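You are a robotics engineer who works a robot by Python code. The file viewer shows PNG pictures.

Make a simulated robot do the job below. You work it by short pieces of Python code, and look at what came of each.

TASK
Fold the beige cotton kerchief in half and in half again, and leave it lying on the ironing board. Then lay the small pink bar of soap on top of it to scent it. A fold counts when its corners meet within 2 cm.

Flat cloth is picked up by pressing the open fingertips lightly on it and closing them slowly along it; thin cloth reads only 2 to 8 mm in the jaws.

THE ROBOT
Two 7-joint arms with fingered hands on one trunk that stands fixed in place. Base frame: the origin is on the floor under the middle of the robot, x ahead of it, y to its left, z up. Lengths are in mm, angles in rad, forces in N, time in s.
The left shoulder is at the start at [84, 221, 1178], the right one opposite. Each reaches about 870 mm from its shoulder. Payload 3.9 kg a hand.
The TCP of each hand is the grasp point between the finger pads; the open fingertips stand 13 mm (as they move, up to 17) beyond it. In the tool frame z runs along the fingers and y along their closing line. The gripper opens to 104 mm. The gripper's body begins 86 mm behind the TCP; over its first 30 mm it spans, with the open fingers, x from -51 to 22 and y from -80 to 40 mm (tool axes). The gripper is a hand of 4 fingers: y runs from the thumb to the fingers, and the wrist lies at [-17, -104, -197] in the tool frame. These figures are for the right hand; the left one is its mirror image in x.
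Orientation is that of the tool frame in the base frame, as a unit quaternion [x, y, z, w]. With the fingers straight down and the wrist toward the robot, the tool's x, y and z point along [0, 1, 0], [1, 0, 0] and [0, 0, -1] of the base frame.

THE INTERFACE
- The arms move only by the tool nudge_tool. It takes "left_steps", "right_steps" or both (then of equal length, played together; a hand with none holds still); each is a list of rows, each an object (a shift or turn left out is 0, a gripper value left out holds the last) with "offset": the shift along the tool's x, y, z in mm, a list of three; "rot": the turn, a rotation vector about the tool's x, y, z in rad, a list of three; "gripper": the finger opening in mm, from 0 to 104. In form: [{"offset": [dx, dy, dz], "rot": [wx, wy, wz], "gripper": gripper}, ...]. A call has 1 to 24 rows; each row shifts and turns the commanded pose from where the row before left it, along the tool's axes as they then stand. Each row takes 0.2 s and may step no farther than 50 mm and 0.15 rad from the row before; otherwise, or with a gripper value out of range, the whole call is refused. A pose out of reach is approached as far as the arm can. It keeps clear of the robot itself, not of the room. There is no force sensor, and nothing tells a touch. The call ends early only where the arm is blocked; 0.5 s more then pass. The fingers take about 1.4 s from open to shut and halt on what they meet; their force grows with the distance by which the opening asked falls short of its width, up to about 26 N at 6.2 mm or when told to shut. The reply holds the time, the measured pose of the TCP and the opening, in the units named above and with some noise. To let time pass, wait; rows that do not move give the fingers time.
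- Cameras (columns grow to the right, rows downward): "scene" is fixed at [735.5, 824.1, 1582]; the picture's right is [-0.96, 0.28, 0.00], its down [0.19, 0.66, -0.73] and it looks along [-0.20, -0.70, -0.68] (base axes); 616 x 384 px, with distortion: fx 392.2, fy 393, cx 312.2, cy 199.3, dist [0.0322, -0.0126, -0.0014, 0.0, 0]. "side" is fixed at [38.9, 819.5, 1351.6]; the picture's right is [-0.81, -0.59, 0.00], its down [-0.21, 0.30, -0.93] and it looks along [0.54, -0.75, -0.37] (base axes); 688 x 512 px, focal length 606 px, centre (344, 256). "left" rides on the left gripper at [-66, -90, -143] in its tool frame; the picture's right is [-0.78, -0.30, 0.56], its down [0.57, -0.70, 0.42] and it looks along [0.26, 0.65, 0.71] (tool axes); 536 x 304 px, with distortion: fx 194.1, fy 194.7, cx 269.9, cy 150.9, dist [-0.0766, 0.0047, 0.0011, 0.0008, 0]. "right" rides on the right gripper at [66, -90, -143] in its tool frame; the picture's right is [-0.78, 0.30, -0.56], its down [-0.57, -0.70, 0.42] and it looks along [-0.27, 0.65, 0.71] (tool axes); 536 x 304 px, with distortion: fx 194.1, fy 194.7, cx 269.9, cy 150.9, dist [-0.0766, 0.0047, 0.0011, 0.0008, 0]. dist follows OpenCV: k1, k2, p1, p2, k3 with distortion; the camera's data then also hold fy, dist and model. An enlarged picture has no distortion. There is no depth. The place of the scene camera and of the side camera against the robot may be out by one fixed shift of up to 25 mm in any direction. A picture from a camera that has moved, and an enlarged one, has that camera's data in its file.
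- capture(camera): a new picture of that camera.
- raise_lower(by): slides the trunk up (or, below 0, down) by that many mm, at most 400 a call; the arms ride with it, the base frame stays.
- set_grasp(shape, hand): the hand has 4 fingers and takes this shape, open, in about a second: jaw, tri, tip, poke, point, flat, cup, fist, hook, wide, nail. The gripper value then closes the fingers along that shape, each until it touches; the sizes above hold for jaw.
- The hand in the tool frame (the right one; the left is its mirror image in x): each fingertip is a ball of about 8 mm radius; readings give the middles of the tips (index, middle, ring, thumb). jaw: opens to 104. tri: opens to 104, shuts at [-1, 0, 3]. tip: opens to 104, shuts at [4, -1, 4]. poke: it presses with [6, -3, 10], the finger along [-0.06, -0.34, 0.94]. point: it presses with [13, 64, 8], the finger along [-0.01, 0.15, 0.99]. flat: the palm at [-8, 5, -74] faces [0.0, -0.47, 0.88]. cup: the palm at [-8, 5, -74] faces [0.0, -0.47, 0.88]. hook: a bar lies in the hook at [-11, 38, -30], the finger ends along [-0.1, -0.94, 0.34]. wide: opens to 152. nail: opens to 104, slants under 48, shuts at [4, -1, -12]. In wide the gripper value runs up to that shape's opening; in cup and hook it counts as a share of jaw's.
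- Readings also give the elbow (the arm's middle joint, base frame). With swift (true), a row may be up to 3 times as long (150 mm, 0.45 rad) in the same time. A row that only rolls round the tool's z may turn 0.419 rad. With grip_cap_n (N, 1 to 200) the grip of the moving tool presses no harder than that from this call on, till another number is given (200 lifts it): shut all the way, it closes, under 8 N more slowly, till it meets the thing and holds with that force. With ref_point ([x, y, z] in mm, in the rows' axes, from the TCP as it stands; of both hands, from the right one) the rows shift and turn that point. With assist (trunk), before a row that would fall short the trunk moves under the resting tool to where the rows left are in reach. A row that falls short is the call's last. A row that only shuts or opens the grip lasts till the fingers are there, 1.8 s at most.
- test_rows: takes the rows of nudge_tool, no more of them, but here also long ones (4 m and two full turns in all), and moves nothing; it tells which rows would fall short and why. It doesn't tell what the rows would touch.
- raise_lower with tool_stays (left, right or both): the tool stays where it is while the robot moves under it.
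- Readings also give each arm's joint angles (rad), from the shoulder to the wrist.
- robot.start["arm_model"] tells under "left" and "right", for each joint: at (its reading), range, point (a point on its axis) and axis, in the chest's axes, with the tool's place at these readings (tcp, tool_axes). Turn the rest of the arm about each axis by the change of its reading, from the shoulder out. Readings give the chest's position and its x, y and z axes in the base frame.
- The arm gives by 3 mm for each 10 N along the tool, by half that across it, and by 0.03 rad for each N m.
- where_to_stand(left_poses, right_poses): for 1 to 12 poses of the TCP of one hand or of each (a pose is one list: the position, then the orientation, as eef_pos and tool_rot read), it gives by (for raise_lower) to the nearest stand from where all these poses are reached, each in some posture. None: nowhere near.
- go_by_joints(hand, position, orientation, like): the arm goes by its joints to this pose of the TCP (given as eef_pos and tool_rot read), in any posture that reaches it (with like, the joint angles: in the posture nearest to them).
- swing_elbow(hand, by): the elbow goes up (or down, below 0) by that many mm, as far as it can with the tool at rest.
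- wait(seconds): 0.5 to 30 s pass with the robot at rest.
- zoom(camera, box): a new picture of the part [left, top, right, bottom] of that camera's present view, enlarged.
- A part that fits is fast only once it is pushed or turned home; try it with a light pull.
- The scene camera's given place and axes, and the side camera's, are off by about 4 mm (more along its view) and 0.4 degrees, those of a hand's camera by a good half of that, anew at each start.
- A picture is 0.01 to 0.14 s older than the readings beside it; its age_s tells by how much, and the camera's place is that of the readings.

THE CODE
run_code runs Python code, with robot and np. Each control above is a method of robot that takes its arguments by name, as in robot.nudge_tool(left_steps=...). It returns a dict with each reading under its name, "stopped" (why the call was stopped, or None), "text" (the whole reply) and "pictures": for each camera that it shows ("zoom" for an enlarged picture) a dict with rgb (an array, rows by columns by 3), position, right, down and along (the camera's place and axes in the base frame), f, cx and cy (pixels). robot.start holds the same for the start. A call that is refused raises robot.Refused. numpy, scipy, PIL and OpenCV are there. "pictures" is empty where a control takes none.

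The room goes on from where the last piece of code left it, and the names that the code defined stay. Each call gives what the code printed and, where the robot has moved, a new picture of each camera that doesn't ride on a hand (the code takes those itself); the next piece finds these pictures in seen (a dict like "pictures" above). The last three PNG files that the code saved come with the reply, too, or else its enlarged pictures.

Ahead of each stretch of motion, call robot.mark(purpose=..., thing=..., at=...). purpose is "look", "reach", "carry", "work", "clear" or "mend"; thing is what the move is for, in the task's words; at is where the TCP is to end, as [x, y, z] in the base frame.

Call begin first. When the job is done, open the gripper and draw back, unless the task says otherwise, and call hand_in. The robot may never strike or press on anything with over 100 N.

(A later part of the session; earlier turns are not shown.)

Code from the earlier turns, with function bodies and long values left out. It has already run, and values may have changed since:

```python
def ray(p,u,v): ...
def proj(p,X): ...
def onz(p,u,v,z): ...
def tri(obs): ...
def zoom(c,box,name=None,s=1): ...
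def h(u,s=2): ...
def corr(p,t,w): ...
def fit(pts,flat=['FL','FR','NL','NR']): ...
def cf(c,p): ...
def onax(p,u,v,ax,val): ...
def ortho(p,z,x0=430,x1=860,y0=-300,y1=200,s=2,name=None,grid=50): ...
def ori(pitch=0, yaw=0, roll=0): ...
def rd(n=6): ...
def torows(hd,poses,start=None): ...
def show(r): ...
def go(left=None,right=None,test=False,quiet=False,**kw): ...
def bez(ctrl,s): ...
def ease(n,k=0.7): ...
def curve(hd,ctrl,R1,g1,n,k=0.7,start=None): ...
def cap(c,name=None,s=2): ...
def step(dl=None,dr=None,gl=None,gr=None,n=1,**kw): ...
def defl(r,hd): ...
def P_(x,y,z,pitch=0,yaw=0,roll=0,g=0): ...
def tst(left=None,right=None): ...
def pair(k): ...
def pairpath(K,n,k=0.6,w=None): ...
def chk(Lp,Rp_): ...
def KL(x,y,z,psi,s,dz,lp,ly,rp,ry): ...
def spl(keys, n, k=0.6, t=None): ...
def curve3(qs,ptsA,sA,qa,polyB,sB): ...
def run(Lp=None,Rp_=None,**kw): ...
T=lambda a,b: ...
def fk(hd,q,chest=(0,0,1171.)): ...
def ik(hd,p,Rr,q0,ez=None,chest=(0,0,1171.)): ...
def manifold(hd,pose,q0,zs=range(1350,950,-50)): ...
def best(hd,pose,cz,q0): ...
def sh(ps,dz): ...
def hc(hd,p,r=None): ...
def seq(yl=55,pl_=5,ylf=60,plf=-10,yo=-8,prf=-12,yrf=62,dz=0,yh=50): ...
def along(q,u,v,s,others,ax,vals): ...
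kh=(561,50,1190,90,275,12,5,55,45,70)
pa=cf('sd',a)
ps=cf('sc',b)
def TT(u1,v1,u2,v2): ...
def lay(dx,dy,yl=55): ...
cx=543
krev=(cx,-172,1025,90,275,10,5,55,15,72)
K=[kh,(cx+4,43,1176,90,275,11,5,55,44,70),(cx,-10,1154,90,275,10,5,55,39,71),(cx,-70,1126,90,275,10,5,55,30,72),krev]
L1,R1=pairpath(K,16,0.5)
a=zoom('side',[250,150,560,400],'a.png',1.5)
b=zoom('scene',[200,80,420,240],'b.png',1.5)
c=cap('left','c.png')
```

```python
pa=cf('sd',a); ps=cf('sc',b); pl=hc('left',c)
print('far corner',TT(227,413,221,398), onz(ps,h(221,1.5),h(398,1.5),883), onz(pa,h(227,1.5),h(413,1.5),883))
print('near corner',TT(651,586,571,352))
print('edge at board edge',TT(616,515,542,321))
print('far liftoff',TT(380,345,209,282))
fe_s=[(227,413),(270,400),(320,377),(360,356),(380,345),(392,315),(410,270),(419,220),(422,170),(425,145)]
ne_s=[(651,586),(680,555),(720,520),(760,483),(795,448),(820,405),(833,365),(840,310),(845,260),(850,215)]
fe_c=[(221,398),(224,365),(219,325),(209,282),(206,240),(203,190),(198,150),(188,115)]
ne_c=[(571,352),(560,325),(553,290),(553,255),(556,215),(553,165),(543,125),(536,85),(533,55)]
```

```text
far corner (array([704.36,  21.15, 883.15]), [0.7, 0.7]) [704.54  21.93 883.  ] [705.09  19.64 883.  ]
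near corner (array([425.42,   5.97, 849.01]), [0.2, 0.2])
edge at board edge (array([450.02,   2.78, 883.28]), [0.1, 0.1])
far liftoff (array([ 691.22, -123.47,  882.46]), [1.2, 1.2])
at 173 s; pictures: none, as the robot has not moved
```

```python
def curve3(qs,ptsA,sA,qa,polyB,sB,z0=830,z1=1060):
    B=np.array(polyB,float);tt=np.linspace(0,len(B)-1,400);BB=np.stack([np.interp(tt,np.arange(len(B)),B[:,i]) for i in(0,1)],1)
    out=[]
    for u,v in ptsA:
        o,d=ray(qs,h(u,sA),h(v,sA));zz=np.linspace(z0,z1,700);XX=o+np.outer((zz-o[2])/d[2],d)
        pp=(proj(qa,XX)+.5)*sB-.5;D=np.linalg.norm(pp[:,None]-BB[None],axis=2);i=np.unravel_index(D.argmin(),D.shape)[0]
        out.append(np.r_[XX[i],D.min()])
    return np.array(out)
for nm,cc,ss in [('far',fe_c,fe_s),('near',ne_c,ne_s)]:
    E=curve3(ps,cc,1.5,pa,ss,1.5); s_=np.r_[0,np.cumsum(np.linalg.norm(np.diff(E[:,:3],axis=0),axis=1))]
    print(nm); print(np.c_[E,s_].round(1))
d=cap('right','d.png')
```

```text
far
[[ 704.5   21.5  882.6    2.2    0. ]
 [ 696.5  -15.1  882.6    0.4   37.5]
 [ 692.5  -64.4  882.3    0.3   86.9]
 [ 691.7 -120.8  883.     0.2  143.4]
 [ 687.7 -140.   910.3    0.5  177. ]
 [ 683.3 -152.8  948.8    0.4  217.8]
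 [ 682.2 -157.   982.7    0.5  251.9]
 [ 685.2 -165.3 1009.3    0.3  280. ]]
near
[[ 425.4    6.   848.8    0.8    0. ]
 [ 424.8  -23.6  853.4    0.3   30. ]
 [ 418.9  -59.6  861.3    0.5   67.3]
 [ 409.5  -88.9  874.4    0.4  100.7]
 [ 397.9 -117.4  893.5    0.4  136.9]
 [ 393.3 -143.   926.1    0.4  178.6]
 [ 397.  -161.5  954.4    0.5  212.6]
 [ 400.8 -171.8  986.6    0.6  246.7]
 [ 402.5 -177.1 1011.3    0.2  272. ]]
at 177 s; pictures: d.png
```

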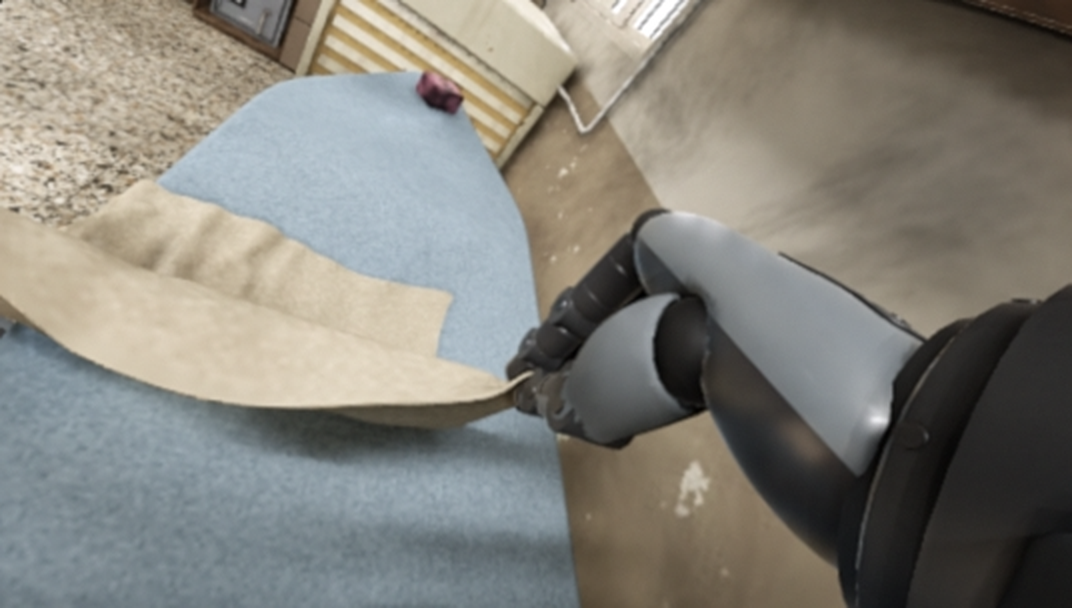

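```python
from scipy.optimize import minimize
def elast(Lh,hy,hz,c=18.,N=60,th0=None,endang=None,zt=2.0):
    ds=Lh/N;B=c**3
    # lower edge at origin, runs toward -y (angle pi), turns clockwise over the top to angle 0..pi/2
    if th0 is None:
        s=(np.arange(N)+.5)*ds; fin=np.arctan2(hz,hy+150); th0=np.pi+(fin-np.pi)/(1+np.exp(-(s-150)/8))
    s=np.arange(1,N+1)*ds; zf=np.where(s>175,zt,0.)
    kp=30.;ke=300.
    def E(th):
        cs,sn=np.cos(th),np.sin(th);y=np.cumsum(cs)*ds;z=np.cumsum(sn)*ds
        d=np.diff(th);pen=np.minimum(z-zf,0)
        e=.5*B*(d@d)/ds+ds*(z.sum()-.5*z[-1])+.5*kp*ds*(pen@pen)+.5*ke*((y[-1]-hy)**2+(z[-1]-hz)**2)
        gz=ds+kp*ds*pen;gz[-1]+=ke*(z[-1]-hz)-.5*ds;gy=ke*(y[-1]-hy)
        G=np.cumsum(gz[::-1])[::-1]*cs*ds-gy*sn*ds
        G[1:]+=B*d/ds;G[:-1]-=B*d/ds
        if endang is not None:
            e+=.5*B/ds*(th[-1]-endang)**2;G[-1]+=B/ds*(th[-1]-endang)
        return e,G
    o=minimize(E,th0,jac=True,method='BFGS',options=dict(maxiter=3000,gtol=1e-2))
    th=o.x;y=np.r_[0,np.cumsum(np.cos(th))*ds];z=np.r_[0,np.cumsum(np.sin(th))*ds]
    return th,y,z,-ke*(y[-1]-hy),np.r_[0,s]
def info(Lh,hy,hz,c=18.,th0=None,Lt=305):
    th,y,z,H,s=elast(Lh,hy,hz,c,th0=th0,endang=np.pi/2-0.3)
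    i=y.argmin(); up=np.arange(len(y))>i+3
    # lowest point of the upper layer
    loc=[j for j in range(i+3,len(y)-1) if z[j]<=z[j-1] and z[j]<=z[j+1]]
    if loc:
        j=loc[0]; return th,(y.min(),s[i],H,z[j],y[j]+(Lt-s[j]),z[i:j].max())
    return th,(y.min(),s[i],H,np.nan,np.nan,np.nan)
for c_ in (18.,):
  for hz in (130,115,100,85,70,55,40,25):
    row=[]
    for off in (-10,0,10,20,30):
        hy=-(305-291)-hz+off
        th,o=info(291,hy,hz,c_)
        print(c_,hz,round(hy),np.round(o,1))
```

```text
18.0 130 -154 [-169.5  184.3    9.6    nan    nan    nan]
18.0 130 -144 [-166.9  179.4   12.5    nan    nan    nan]
18.0 130 -134 [-164.2  174.6   14.6    nan    nan    nan]
18.0 130 -124 [-161.2  169.8   16.     nan    nan    nan]
18.0 130 -114 [-157.9  164.9   17.     nan    nan    nan]
18.0 115 -139 [-175.5  184.3   16.3    nan    nan    nan]
18.0 115 -129 [-172.1  179.4   17.2    nan    nan    nan]
18.0 115 -119 [-168.3  174.6   17.4    nan    nan    nan]
18.0 115 -109 [-164.2  169.8   17.2    nan    nan    nan]
18.0 115 -99 [-159.7  164.9   16.8    nan    nan    nan]
18.0 100 -124 [-178.1  184.3   17.     nan    nan    nan]
18.0 100 -114 [-173.5  179.4   16.4    nan    nan    nan]
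18.0 100 -104 [-168.5  174.6   15.4    nan    nan    nan]
18.0 100 -94 [-162.7  169.8   13.7    nan    nan    nan]
18.0 100 -84 [-156.1  160.    10.9    nan    nan    nan]
18.0 85 -109 [-176.   179.4   12.8    nan    nan    nan]
18.0 85 -99 [-169.7  174.6   10.5    nan    nan    nan]
18.0 85 -89 [-161.1  164.9    6.4   15.4  -26.6   17.7]
18.0 85 -79 [-143.7  150.4   -2.6    2.     5.8   15.1]
18.0 85 -69 [-139.7  145.5   -1.6    1.9   14.2   15.4]
18.0 70 -94 [-159.2  164.9   -3.     2.   -24.7   15.1]
18.0 70 -84 [-154.9  160.    -1.7    1.9  -16.2   15.3]
18.0 70 -74 [-150.6  155.2   -0.9    1.9   -7.5   15.7]
18.0 70 -64 [-146.1  150.4   -0.2    1.9    1.5   16. ]
18.0 70 -54 [-141.4  145.5    0.3    1.9   10.8   16.2]
18.0 55 -79 [-161.1  164.9   -0.1    1.9  -28.5   16. ]
18.0 55 -69 [-156.4  160.     0.4    1.9  -19.1   16.1]
18.0 55 -59 [-151.5  155.2    0.8    1.8   -9.4   16.2]
18.0 55 -49 [-146.6  150.4    0.8    1.9    0.4   16.3]
18.0 55 -39 [-141.7  145.5    0.8    1.9   10.3   16.3]
18.0 40 -64 [-160.9  164.9    0.7    1.9  -28.1   16.3]
18.0 40 -54 [-155.9  160.     0.7    1.9  -18.2   16.3]
18.0 40 -44 [-150.9  155.2    0.7    1.9   -8.1   16.3]
18.0 40 -34 [-145.9  150.4    0.6    1.9    1.9   16.3]
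18.0 40 -24 [-140.9  145.5    0.6    1.9   11.9   16.3]
18.0 25 -49 [-158.8  164.9    0.9    1.9  -24.3   16.1]
18.0 25 -39 [-153.8  160.     1.     1.9  -14.3   16. ]
18.0 25 -29 [-148.7  155.2    1.1    1.9   -4.3   16. ]
18.0 25 -19 [-143.7  150.4    1.1    1.9    5.7   16. ]
18.0 25 -9 [-138.7  145.5    1.2    1.9   15.7   16. ]
at 177 s; pictures: none, as the robot has not moved
```

```python
for c_ in (15.,18.,21.):
  for hz in (70,80,90,100,110):
    th=None;prev=None
    for hy in np.arange(-125,-20,3.):
        if np.hypot(hy+150,hz)>150: break
        th,o=info(291,hy,hz,c_,th0=th)
        if o[3]==o[3] and o[3]<2.3:
            print(c_,hz,'touch at hy',hy,np.round(o,1),' before',np.round(prev,1));break
        prev=o
    else: print(c_,hz,'none')
```

```text
15.0 70 touch at hy -104.0 [-159.8  174.6   -0.9    2.   -33.7   12.4]  before [-165.6  179.4    1.8    6.5  -44.    13. ]
15.0 80 touch at hy -104.0 [-159.   164.9   -1.5    2.   -22.7   12.6]  before [-165.9  169.8    2.     6.7  -34.5   13. ]
15.0 90 touch at hy -95.0 [-149.3  155.2   -1.6    2.    -3.3   12.6]  before [-156.5  160.     1.8    7.   -15.8   13.1]
15.0 100 touch at hy -83.0 [-138.3  140.6   -1.8    2.    19.2   12.6]  before [-146.2  150.4    2.7    7.1    4.8   13. ]
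15.0 110 touch at hy -74.0 [-127.   131.    -2.6    0.    41.5   12.2]  before [-136.9  140.6    2.4    7.4   23.6   13.1]
18.0 70 touch at hy -92.0 [-158.2  164.9   -2.5    2.   -23.2   15.1]  before [-162.4  164.9   -0.5    4.3  -30.3   15.2]
18.0 80 touch at hy -83.0 [-148.4  155.2   -2.5    2.    -3.6   15.1]  before [-152.8  155.2   -0.5    4.5  -11.3   15.3]
18.0 90 touch at hy -74.0 [-138.6  140.6   -2.5    2.    15.9   15.1]  before [-147.9  150.4    3.     9.3   -0.8   16. ]
18.0 100 touch at hy -65.0 [-128.9  131.    -2.5    2.    35.4   15.1]  before [-138.6  145.5    2.9    9.7   17.6   16.1]
18.0 110 touch at hy -53.0 [-115.7  121.2   -3.8   -0.    61.6   15. ]  before [-123.6  126.1    0.2    5.2   47.5   15.4]
21.0 70 touch at hy -71.0 [-148.2  155.2   -3.     2.    -5.    17.5]  before [-154.4  160.     0.8    6.9  -15.5   18.1]
21.0 80 touch at hy -62.0 [-138.4  145.5   -3.     2.    14.6   17.5]  before [-145.1  150.4    0.6    7.1    3.2   18.2]
21.0 90 touch at hy -53.0 [-128.6  135.8   -3.1    2.    34.2   17.5]  before [-135.8  140.6    0.5    7.5   21.9   18.3]
21.0 100 touch at hy -44.0 [-118.7  126.1   -3.2    2.    53.9   17.4]  before [-130.5  135.8    4.1   11.9   33.    18.9]
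at 177 s; pictures: none, as the robot has not moved
```

```python
robot.mark(purpose='work',thing='beige cotton kerchief',at=[402,-92,988])
kpre=(540,-89,980.5,91.2,275,15,-5,58,-3,67)
K=[krev,(541.5,-131,1005,90.6,275,12,0,56.5,6,70),kpre]
L1,R1=pairpath(K,7,0.6)
print(L1[-1][0],R1[-1][0])
r=run(L1,R1)
a=zoom('side',[280,170,540,370],'a.png',1.5); b=zoom('scene',[210,90,390,215],'b.png',1.5); c=cap('left','c.png')
```

```text
[402.73 -91.88 988.  ] [677.27 -86.12 973.  ]
left p [401.7 -93.  988.1] err [-1.03 -1.12  0.1 ] rot err mrad [ 0.76 -4.3   3.15] gap 0.3 elbow [363.1, 153.5, 1360.7]
   tips [[-7.6, 8.8, 4.0], [11.1, 4.4, 2.7], [29.0, 1.8, -0.5], [1.1, -2.8, 1.8]] tipz [983.4  985.   988.35 986.54] j [1.91, 0.27, -1.73, 1.92, 1.63, -1.57, 2.98]
right p [677.3 -86.9 977.3] err [ 0.03 -0.78  4.3 ] rot err mrad [-3.56  6.2  -7.6 ] gap 0.0 elbow [365.7, -304.2, 1319.0]
   tips [[6.8, 3.5, 5.3], [-10.9, 3.6, 5.5], [-29.0, 1.2, 0.6], [-2.5, -4.2, 2.1]] tipz [971.84 971.55 976.51 975.44] j [1.69, 0.72, -2.25, 1.06, -0.09, 0.68, 1.81]
t 179.3 stopped None chest [0.5, 0.6, 1259.0]
at 180 s; pictures: scene, side, a.png, b.png, c.png
```

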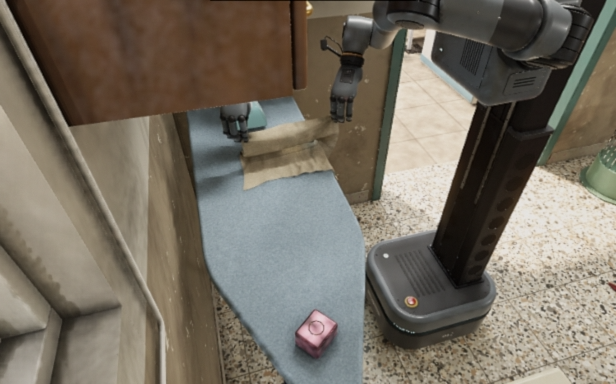

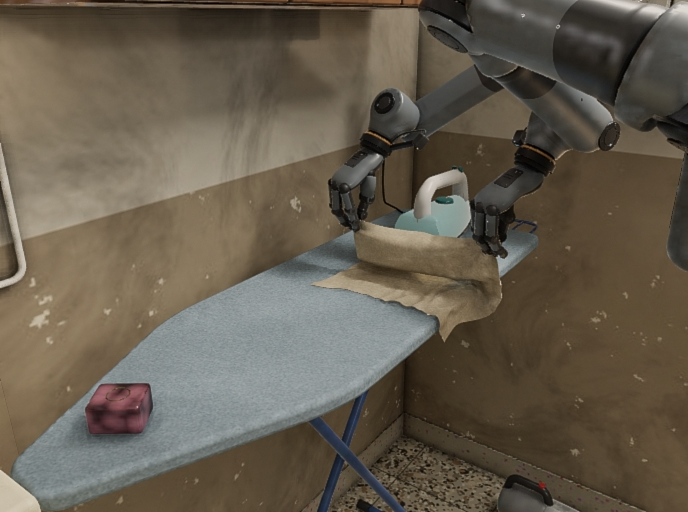

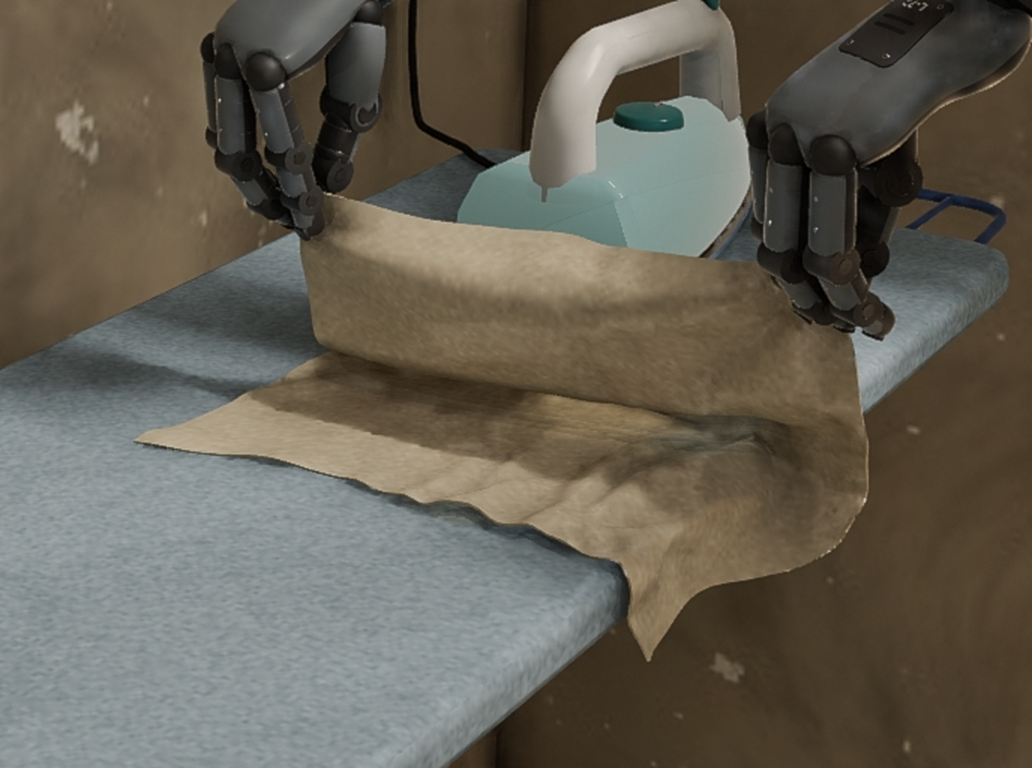

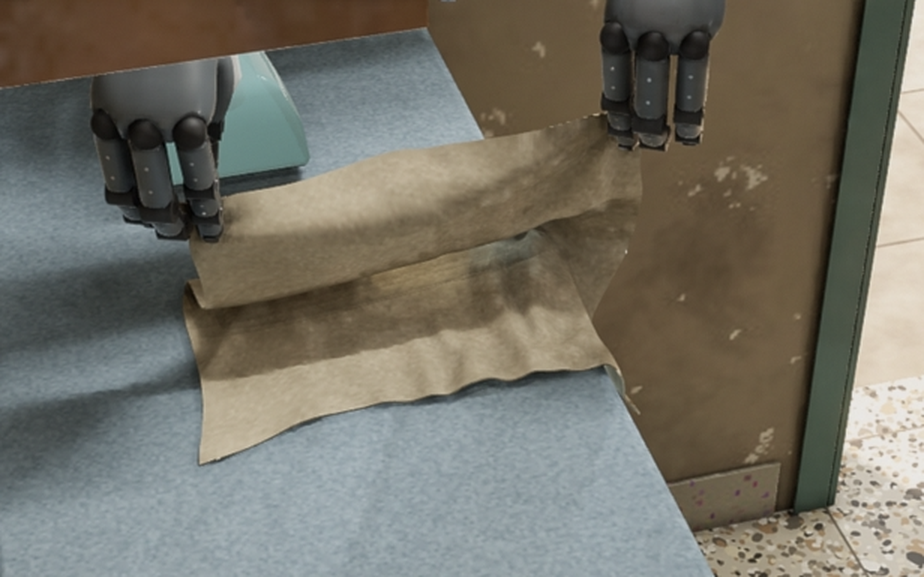

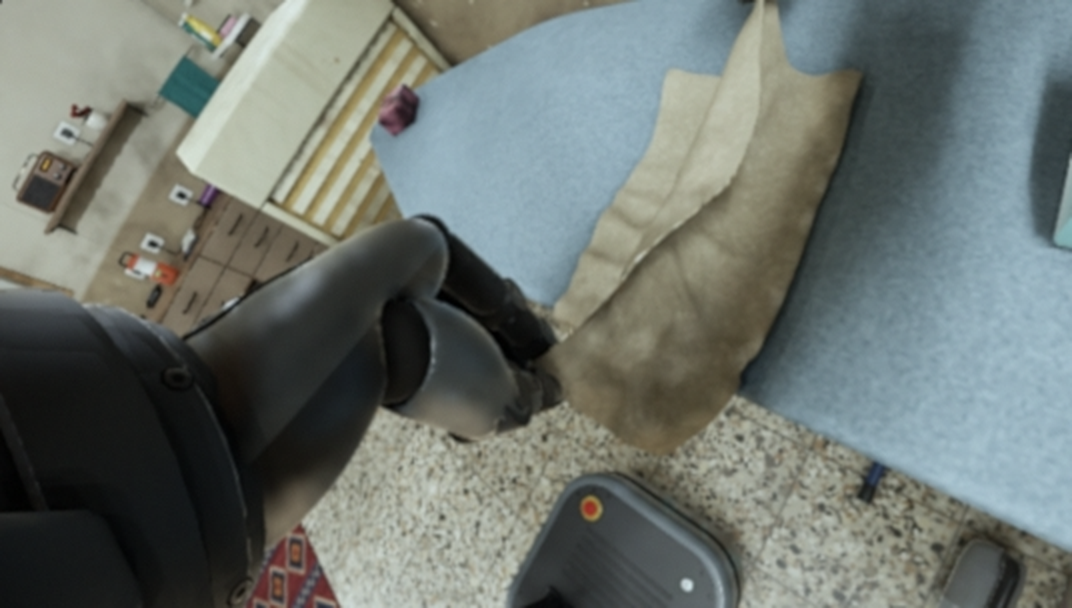

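```python
pa=cf('sd',a); ps=cf('sc',b); pl=hc('left',c)
print('far corner',TT(135,440,199,464), onz(pl,h(668),h(70),883))
print('near corner',TT(648,660,638,414))
print('edge at board edge',TT(618,563,607,364))
print('far bulb', tri([(pl,h(862),h(72)),(ps,h(190,1.5),h(281,1.5))]))
print('far bend', tri([(pl,h(795),h(68)),(ps,h(205,1.5),h(305,1.5)),(pa,h(318,1.5),h(340,1.5))]))
for u,v in [(862,72),(845,140),(822,200),(800,260),(775,315),(750,365),(738,385)]:
    print((u,v),onz(pl,h(u),h(v),888).round(1))
ne_s=[(648,660),(670,625),(690,597),(730,583),(780,573),(820,560),(850,530),(865,500),(867,440),(858,390),(853,335)]
ne_c=[(625,385),(610,350),(591,320),(603,290),(620,262),(635,225),(641,190),(640,150)]
print(curve3(ps,ne_c,1.5,pa,ne_s,1.5).round(1))
d=cap('right','d.png'); e=zoom('left',[350,0,460,70],'e.png',2); f=zoom('scene',[230,125,290,175],'f.png',1)
```

```text
far corner (array([704.64,  21.  , 882.82]), [0.5, 0.5]) [703.63  19.92 883.  ]
near corner (array([432.46,   8.26, 845.41]), [0.4, 0.4])
edge at board edge (array([452.17,   2.18, 884.26]), [0.1, 0.1])
far bulb (array([ 684.52, -142.3 ,  894.3 ]), [1.7, 1.7])
far bend (array([ 679.98, -100.66,  902.52]), [0.8, 0.7, 0.8])
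(862, 72) [ 693.5 -141.6  888. ]
(845, 140) [ 632.4 -147.7  888. ]
(822, 200) [ 583.9 -148.9  888. ]
(800, 260) [ 539.6 -151.1  888. ]
(775, 315) [ 500.7 -151.   888. ]
(750, 365) [ 466.5 -150.2  888. ]
(738, 385) [ 452.6 -149.   888. ]
[[ 433.9  -13.5  851.4    0.3]
 [ 433.3  -45.6  855.     0.1]
 [ 429.8  -94.7  842.5    0.1]
 [ 412.7 -121.2  844.8    0.2]
 [ 399.5 -126.5  861.6    0.1]
 [ 391.5 -122.9  892.2    0.6]
 [ 392.2 -113.5  925.4    0.2]
 [ 396.8 -106.9  960.     0.6]]
at 185 s; pictures: d.png, e.png, f.png
```

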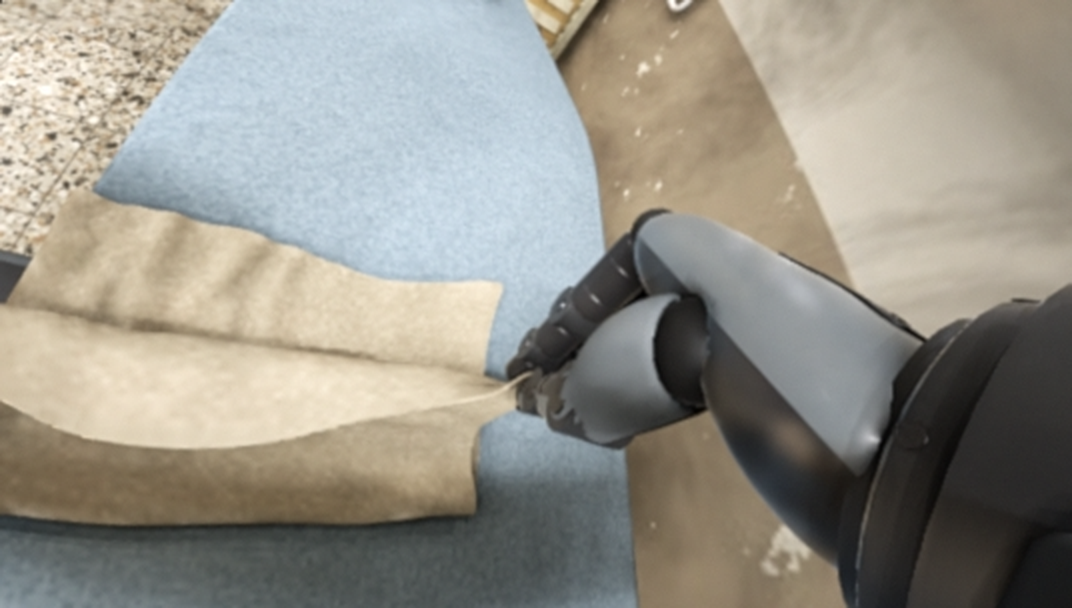

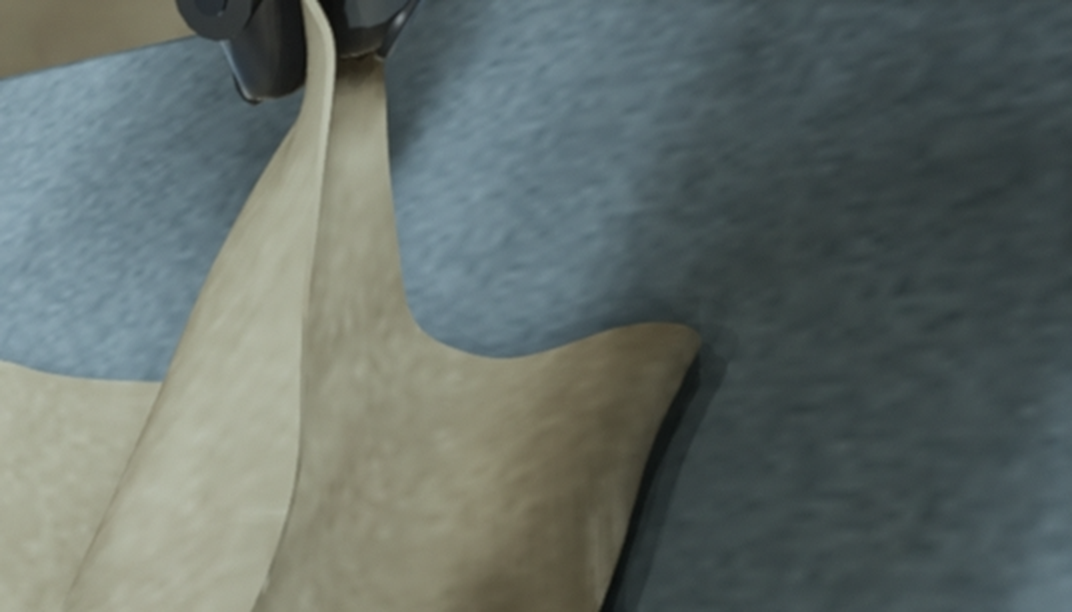

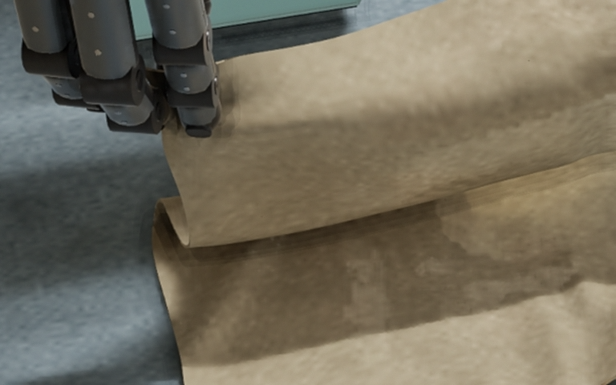

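```python
pe=hc('left',e); pf=cf('sc',f); pr=hc('right',d)
def curveX(pA,ptsA,sA,pB,polyB,sB,t0=150,t1=1300):
    B=np.array(polyB,float);tt=np.linspace(0,len(B)-1,400);BB=np.stack([np.interp(tt,np.arange(len(B)),B[:,i]) for i in(0,1)],1)
    out=[]
    for u,v in ptsA:
        o,dd=ray(pA,h(u,sA),h(v,sA));dd=dd/np.linalg.norm(dd);XX=o+np.outer(np.arange(t0,t1,.5),dd)
        pp=(proj(pB,XX)+.5)*sB-.5;D=np.linalg.norm(pp[:,None]-BB[None],axis=2);i=np.unravel_index(np.nanargmin(D),D.shape)[0]
        out.append(np.r_[XX[i],np.nanmin(D)])
    return np.array(out)
pts=[(385,62),(387,150),(395,240),(408,305),(430,340),(500,357),(570,343),(650,322),(700,338)]
print(curveX(pe,pts,2,pf,[(160,100),(163,128),(172,175),(184,220),(190,247),(178,235),(166,212),(160,199),(156,205)],1,250,520).round(1))
print(curveX(pe,pts[:5],2,pa,[(298,215),(301,240),(306,280),(312,320),(318,340),(330,350)],1.5,250,520).round(1))
g=zoom('right',[225,160,305,230],'g.png',1); g2=zoom('side',[325,200,385,275],'g2.png',1); g3=zoom('left',[250,160,320,230],'g3.png',1)
```

```text
[[ 683.1  -91.7  957.7    0.3]
 [ 682.7  -92.   941.8    0.4]
 [ 685.9  -91.9  920.6    0.2]
 [ 680.   -96.4  910.8    0.4]
 [ 679.6 -100.6  902.5    0.4]
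 [ 681.4 -112.5  895.5    0.1]
 [ 678.8 -124.9  900.2    0.3]
 [ 685.6 -135.5  897.4    0.1]
 [ 678.6 -145.   899.5    0.2]]
[[ 684.7  -91.1  956.6    0.5]
 [ 682.7  -92.   941.8    0.2]
 [ 681.1  -93.8  924.6    0.2]
 [ 680.   -96.4  910.8    0.3]
 [ 680.3 -100.3  901.8    0.2]]
at 190 s; pictures: g.png, g2.png, g3.png
```

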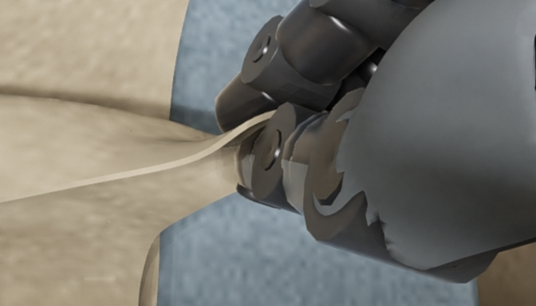

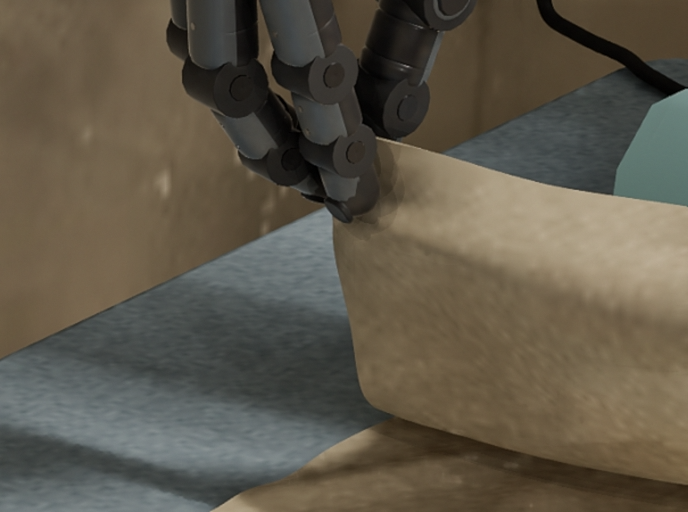

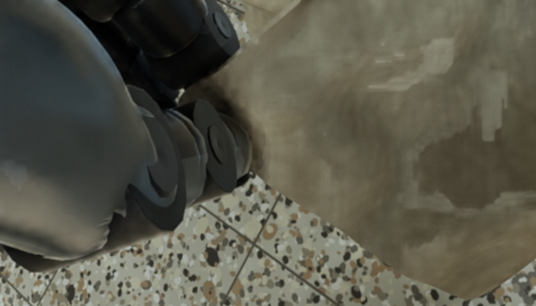

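```python
for c_ in (12,13.5,15,17):
    th,y,z,H,s=elast(287,-108.5,91,c_,endang=np.pi/2-0.05)
    i=y.argmin(); print(c_,'bulb',(y.min()+21).round(1),'H',round(H,1)); print(np.c_[y[i::3]+21,z[i::3]+882.5].round(0).tolist())
for c_ in (13.5,15):
  for hz in (80,85,90,95):
    th=None;prev=None
    for hy in np.arange(-125,-20,2.):
        th,o=info(287,hy,hz,c_,th0=th)
        if o[3]==o[3] and o[3]<2.3:
            print(c_,hz,'touch at y',hy+21,np.round(o,1),' before',np.round(prev,1));break
        prev=o
```

```text
12 bulb -132.3 H -1.1
[[-132.0, 889.0], [-119.0, 891.0], [-107.0, 885.0], [-93.0, 889.0], [-87.0, 901.0], [-87.0, 916.0], [-87.0, 930.0], [-87.0, 945.0], [-87.0, 959.0], [-87.0, 973.0]]
13.5 bulb -142.8 H 5.6
[[-143.0, 889.0], [-132.0, 896.0], [-117.0, 895.0], [-104.0, 900.0], [-96.0, 912.0], [-92.0, 926.0], [-90.0, 940.0], [-89.0, 954.0], [-88.0, 968.0]]
15 bulb -147.2 H 9.8
[[-147.0, 890.0], [-138.0, 899.0], [-123.0, 901.0], [-110.0, 907.0], [-101.0, 918.0], [-95.0, 931.0], [-92.0, 945.0], [-89.0, 959.0], [-88.0, 973.0]]
17 bulb -149.7 H 13.7
[[-150.0, 893.0], [-140.0, 903.0], [-126.0, 907.0], [-114.0, 913.0], [-104.0, 924.0], [-97.0, 936.0], [-92.0, 950.0], [-89.0, 964.0]]
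13.5 80 touch at y -90.0 [-160.6  162.6   -1.5    2.   -24.2   11.4]  before [-167.3  172.2    2.9    7.1  -36.8   11.9]
13.5 85 touch at y -84.0 [-155.1  157.8   -1.6    2.   -13.    11.5]  before [-157.3  162.6    0.     2.7  -17.9   10.9]
13.5 90 touch at y -80.0 [-150.4  153.1   -1.7    2.    -3.7   11.5]  before [-157.8  162.6    3.1    7.4  -17.7   11.9]
13.5 95 touch at y -74.0 [-145.   148.3   -1.6    2.     7.2   11.5]  before [-147.8  153.1    0.3    3.     1.3   11. ]
15 80 touch at y -80.0 [-155.4  157.8   -2.1    2.   -14.9   12.5]  before [-163.6  167.4    3.4    8.3  -29.7   13.2]
15 85 touch at y -74.0 [-150.1  153.1   -1.8    2.    -4.2   12.6]  before [-153.9  157.8    0.4    3.9  -11.    12.6]
15 90 touch at y -70.0 [-145.4  148.3   -1.9    2.     5.2   12.5]  before [-154.   157.8    3.6    8.6  -10.6   13.3]
15 95 touch at y -64.0 [-140.2  143.5   -1.4    2.    15.7   12.6]  before [-144.3  148.3    0.7    4.3    8.3   12.6]
at 190 s; pictures: none, as the robot has not moved
```

```python
robot.mark(purpose='work',thing='beige cotton kerchief',at=[407,-48,949])
def KK(lx,ly,lz,rx,ry,rz,lp,lyw,rp,ryw):
    L=np.array([lx,ly,lz],float);R=np.array([rx,ry,rz],float);d=L-R;c=(L+R)/2
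    return (c[0],c[1],c[2],np.degrees(np.arctan2(-d[0],d[1]))%360,np.linalg.norm(d),d[2],lp,lyw,rp,ryw)
kA=KK(405,-83,985.5,681,-76,970,-6,58,-5,67)
kB=KK(407,-48,949,684,-43,936,-12,59,-12,65)
kC=KK(407,-22,923,684,-21,912,-17,60,-17,63)
kD=KK(407,5,899,684,-6,894,-22,60,-22,62)
L1,R1=pairpath([kpre,kA,kB],6,0.6); L2,R2=pairpath([kB,kC,kD],6,0.6)
print(L1[-1][0],R1[-1][0],L2[-1][0],R2[-1][0])
tst(L1+L2,R1+R2)
r=run(L1,R1)
a=zoom('side',[280,190,540,390],'a.png',1.5); b=zoom('scene',[210,100,390,225],'b.png',1.5); c=cap('left','c.png')
```

```text
[407. -48. 949.] [684. -43. 936.] [407.   5. 899.] [684.  -6. 894.]
right hand would fall short: row 11 (row 11: the arm is stretched; short by 6.0 mm and 0.017 rad; the last pose is in reach with the trunk moved by -100.0 mm; with assist the robot looks for a place from which the rows are in reach)
left p [406.1 -47.9 947.9] err [-0.9  0.1 -1.1] rot err mrad [-4.35  1.51  1.41] gap 0.3 elbow [372.8, 209.7, 1347.4]
   tips [[-7.6, 8.8, 4.0], [11.1, 4.4, 2.7], [29.0, 1.8, -0.5], [1.1, -2.8, 1.8]] tipz [942.13 944.32 947.98 946.73] j [1.81, 0.44, -1.83, 2.06, 1.49, -1.41, 2.98]
right p [684.2 -44.5 939.8] err [ 0.2 -1.5  3.8] rot err mrad [-3.85  1.46 -1.85] gap 0.0 elbow [379.6, -240.1, 1279.7]
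   tips [[6.8, 3.5, 5.3], [-10.3, 3.6, 4.3], [-29.0, 1.2, 0.6], [-2.5, -4.2, 2.1]] tipz [933.88 934.84 938.97 938.64] j [1.6, 0.45, -2.24, 0.73, -0.28, 0.8, 2.06]
t 191.6 stopped None chest [-0.1, -0.3, 1262.4]
at 193 s; pictures: scene, side, a.png, b.png, c.png
```

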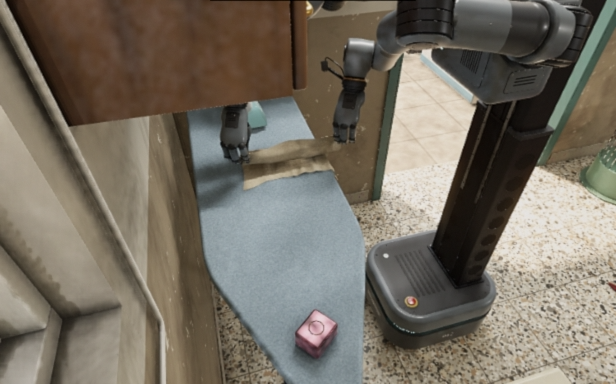

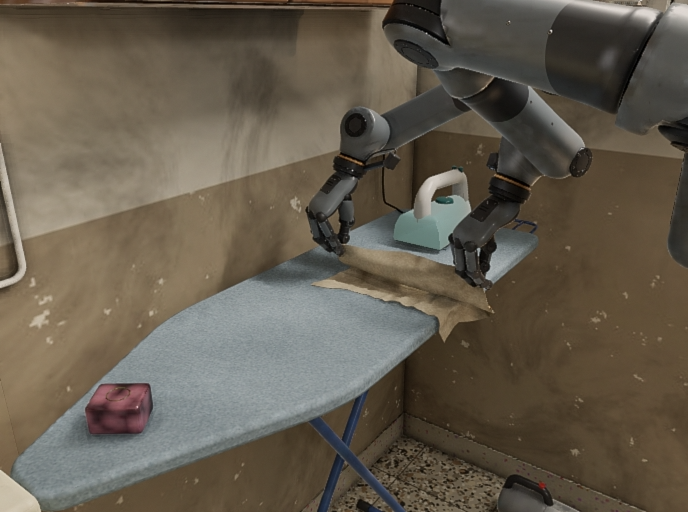

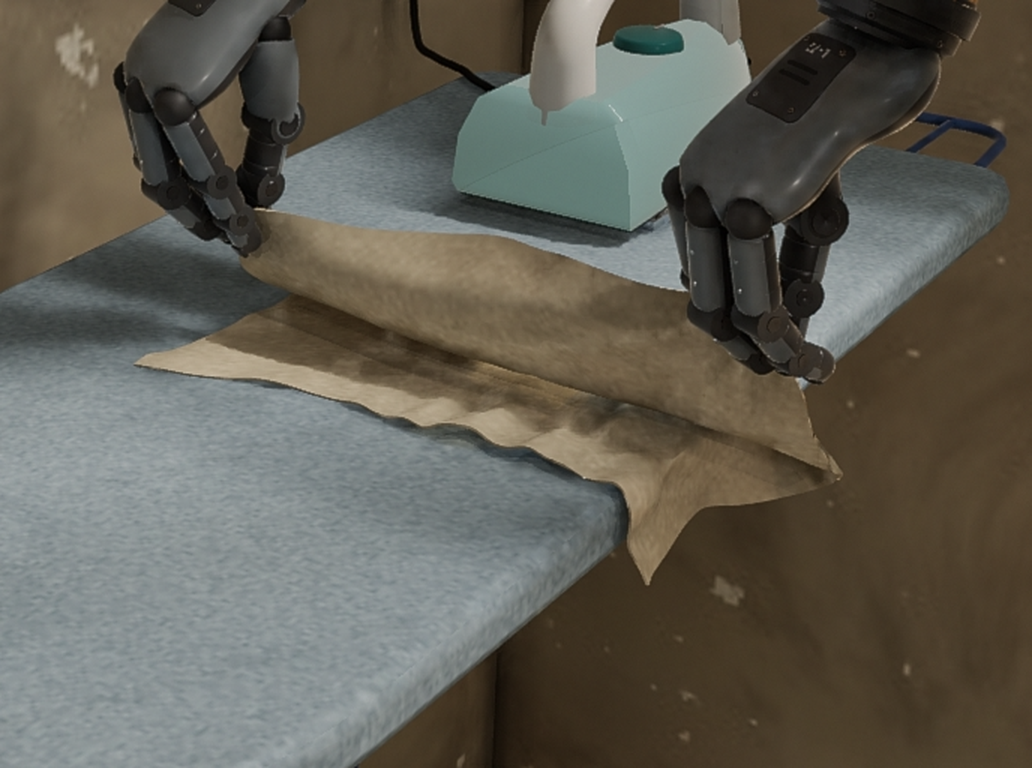

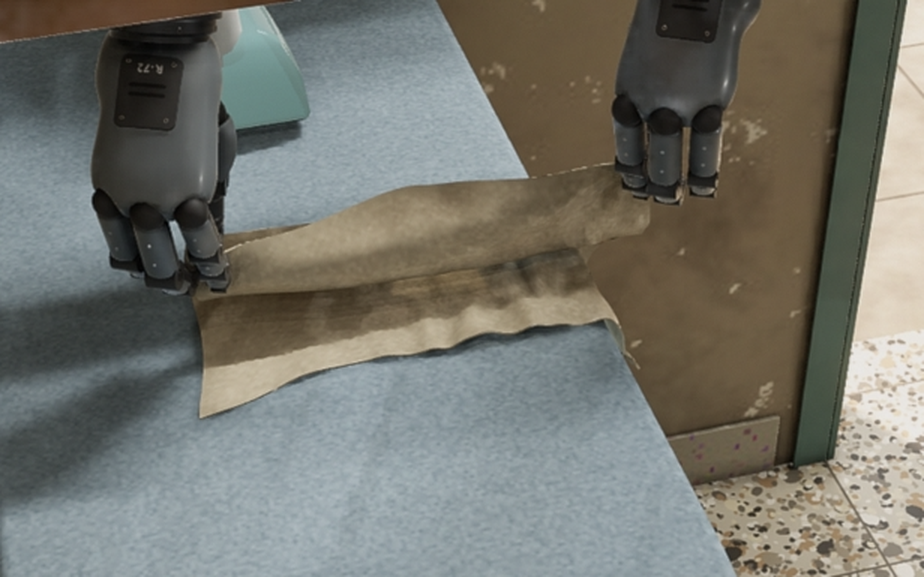

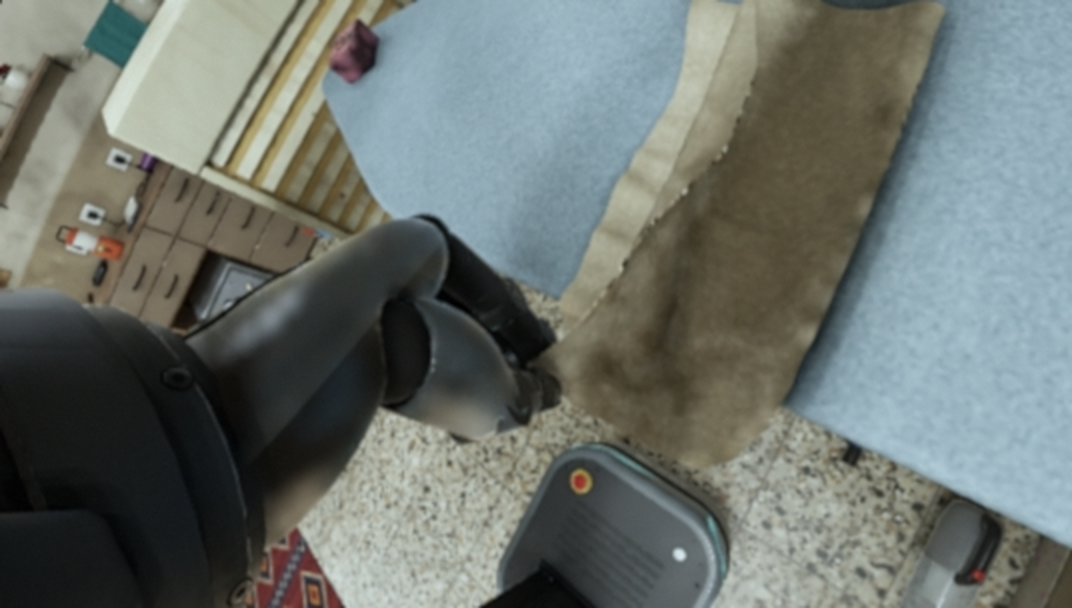

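```python
pa=cf('sd',a); ps=cf('sc',b); pl=hc('left',c)
print('far corner',TT(135,364,200,418))
print('near corner',TT(648,585,640,370))
for u,v in [(944,8),(925,75),(900,140),(872,210),(845,275),(818,335),(795,385),(783,405)]:
    print((u,v),onz(pl,h(u),h(v),888).round(1))
print('near fold end', tri([(pl,h(705),h(466)),(pa,h(842,1.5),h(476,1.5))]))
d=cap('right','d.png')
for rp,ry in [(-12,62),(-16,62),(-16,55),(-18,50),(-20,45)]:
    kC=KK(407,-22,923,684,-21,912,-17,60,(rp-12)/2,(ry+65)/2)
    kD=KK(407,5,899,684,-6,894,-22,60,rp,ry)
    L2,R2=pairpath([kB,kC,kD],6,0.6); print(rp,ry); tst(L2,R2)
```

```text
far corner (array([704.3 ,  21.35, 882.69]), [0.5, 0.5])
near corner (array([431.61,  10.29, 845.45]), [0.7, 0.7])
(944, 8) [ 693.  -139.6  888. ]
(925, 75) [ 643.3 -140.9  888. ]
(900, 140) [ 599.9 -140.2  888. ]
(872, 210) [ 557.2 -140.   888. ]
(845, 275) [ 519.9 -140.1  888. ]
(818, 335) [ 486.7 -140.   888. ]
(795, 385) [ 459.7 -140.1  888. ]
(783, 405) [ 448.4 -139.1  888. ]
near fold end (array([ 398.65, -118.71,  854.96]), [0.6, 0.6])
-12 62
every row is in reach
-16 62
every row is in reach
-16 55
every row is in reach
-18 50
every row is in reach
-20 45
every row is in reach
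at 197 s; pictures: scene, side, d.png
```

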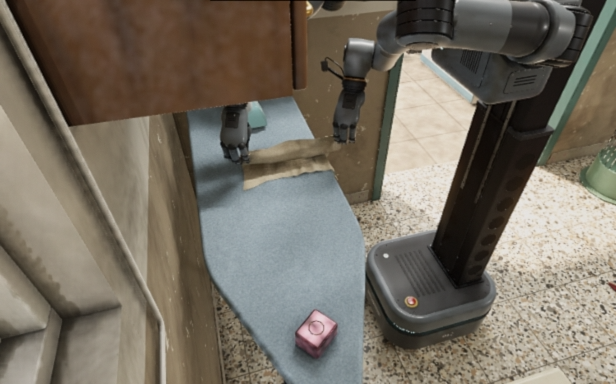

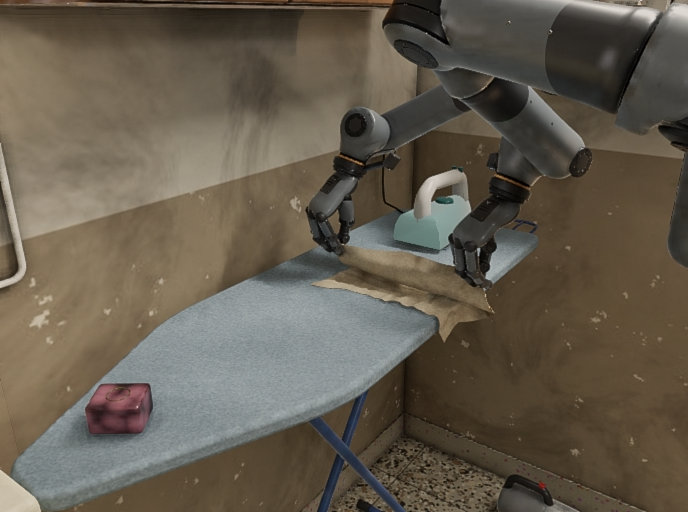

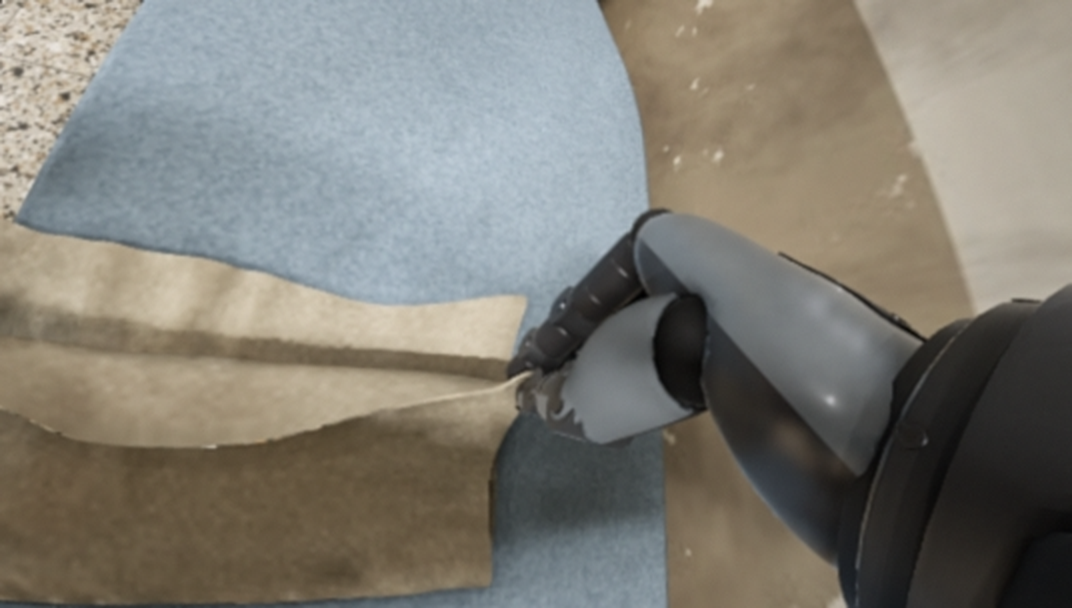

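```python
pr=hc('right',d)
for u,v in [(490,586),(400,592),(300,600),(200,603),(100,602)]:
    print((u,v),onz(pr,h(u),h(v),888).round(1),onz(pr,h(u),h(v),893).round(1))
print(tri([(pr,h(490),h(586)),(pl,h(944),h(8))]))
print('Bf',onz(pr,h(526),h(296),883))
e=zoom('right',[215,185,295,304],'e.png',2); f=zoom('left',[380,0,490,50],'f.png',2); g=zoom('scene',[230,135,290,180],'g.png',1)
```

```text
(490, 586) [ 688.9 -142.2  888. ] [ 686.7 -140.4  893. ]
(400, 592) [ 643.8 -140.2  888. ] [ 642.7 -138.5  893. ]
(300, 600) [ 601.6 -140.1  888. ] [ 601.6 -138.4  893. ]
(200, 603) [ 564.4 -139.6  888. ] [ 565.2 -137.9  893. ]
(100, 602) [ 529.8 -139.3  888. ] [ 531.5 -137.6  893. ]
(array([ 686.03, -139.63,  894.21]), [0.3, 0.3])
Bf [703.23  18.94 883.  ]
at 202 s; pictures: e.png, f.png, g.png
```

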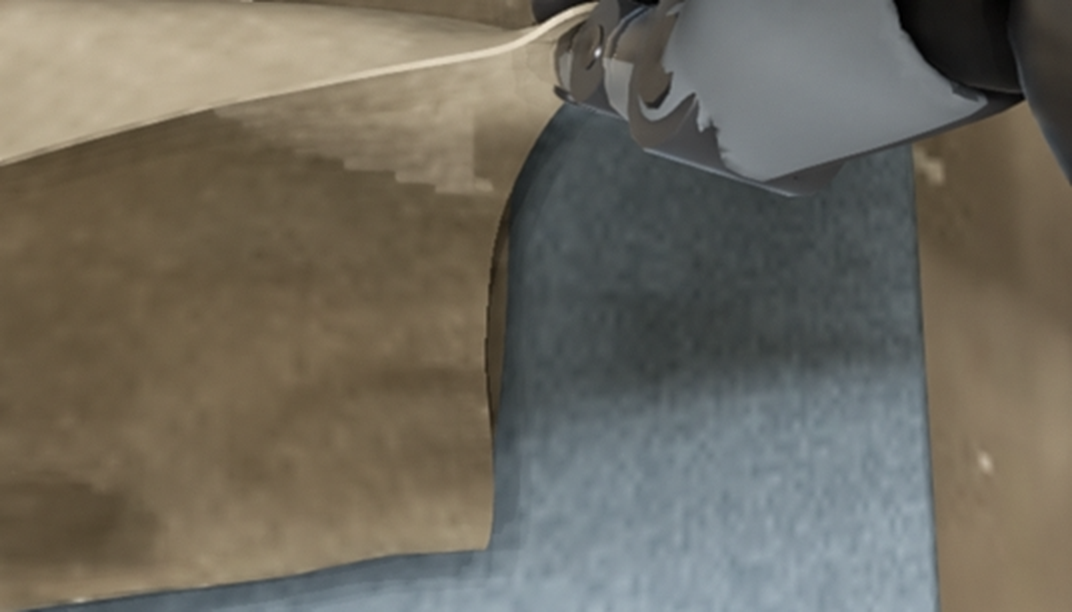

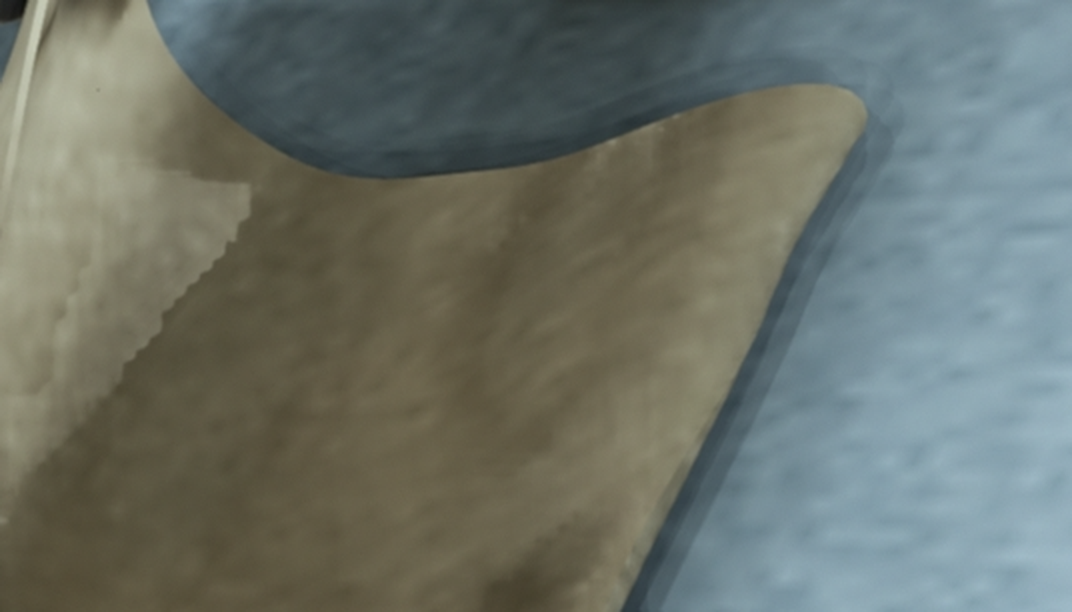

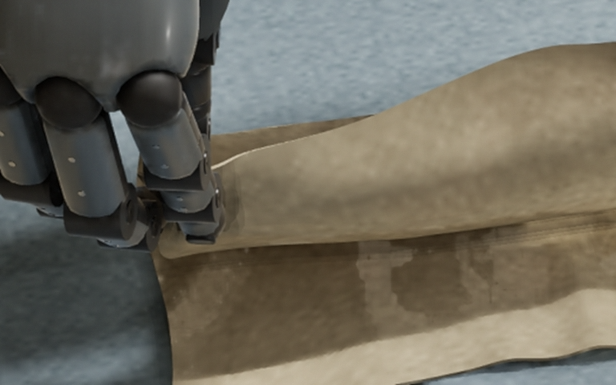

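```python
pe=hc('right',e); pf=hc('left',f)
pts=[(148,3),(175,58),(230,115),(300,162),(380,179),(470,174),(550,160),(630,132),(710,102),(790,84),(845,90),(868,115)]
E=curveX(pf,pts,2,pe,[(580,85),(565,104),(530,150),(508,200),(492,260),(486,340),(489,410),(494,460),(493,510),(490,548),(470,552)],2,250,520)
s_=np.r_[0,np.cumsum(np.linalg.norm(np.diff(E[:,:3],axis=0),axis=1))]
print(np.c_[E,s_].round(1))
for c_ in (13.5,):
    th,y,z,H,s=elast(287,-45-21,54,c_,endang=np.pi/2-0.2)
    i=y.argmin(); print(c_,'bulb',(y.min()+21).round(1),'H',round(H,1)); print(np.c_[y[i::3]+21,z[i::3]+882.5].round(0).tolist())
```

```text
[[ 690.8  -51.8  915.8    3.5    0. ]
 [ 692.9  -55.8  905.3    0.2   11.4]
 [ 687.4  -66.1  899.8    0.4   24.3]
 [ 686.6  -77.   891.8    0.6   37.9]
 [ 684.9  -88.4  889.5    0.3   49.7]
 [ 685.   -99.5  889.1    0.8   60.8]
 [ 685.  -108.5  890.3    0.6   69.9]
 [ 684.7 -116.5  893.9    0.5   78.6]
 [ 685.  -123.7  896.9    0.7   86.4]
 [ 685.5 -131.1  898.     0.7   93.9]
 [ 686.2 -136.8  895.9    0.5  100.1]
 [ 683.2 -140.3  894.8    0.1  104.8]]
13.5 bulb -132.2 H 1.7
[[-132.0, 890.0], [-120.0, 893.0], [-107.0, 887.0], [-93.0, 884.0], [-79.0, 884.0], [-64.0, 886.0], [-53.0, 894.0], [-48.0, 908.0], [-46.0, 922.0], [-45.0, 936.0]]
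at 202 s; pictures: none, as the robot has not moved
```

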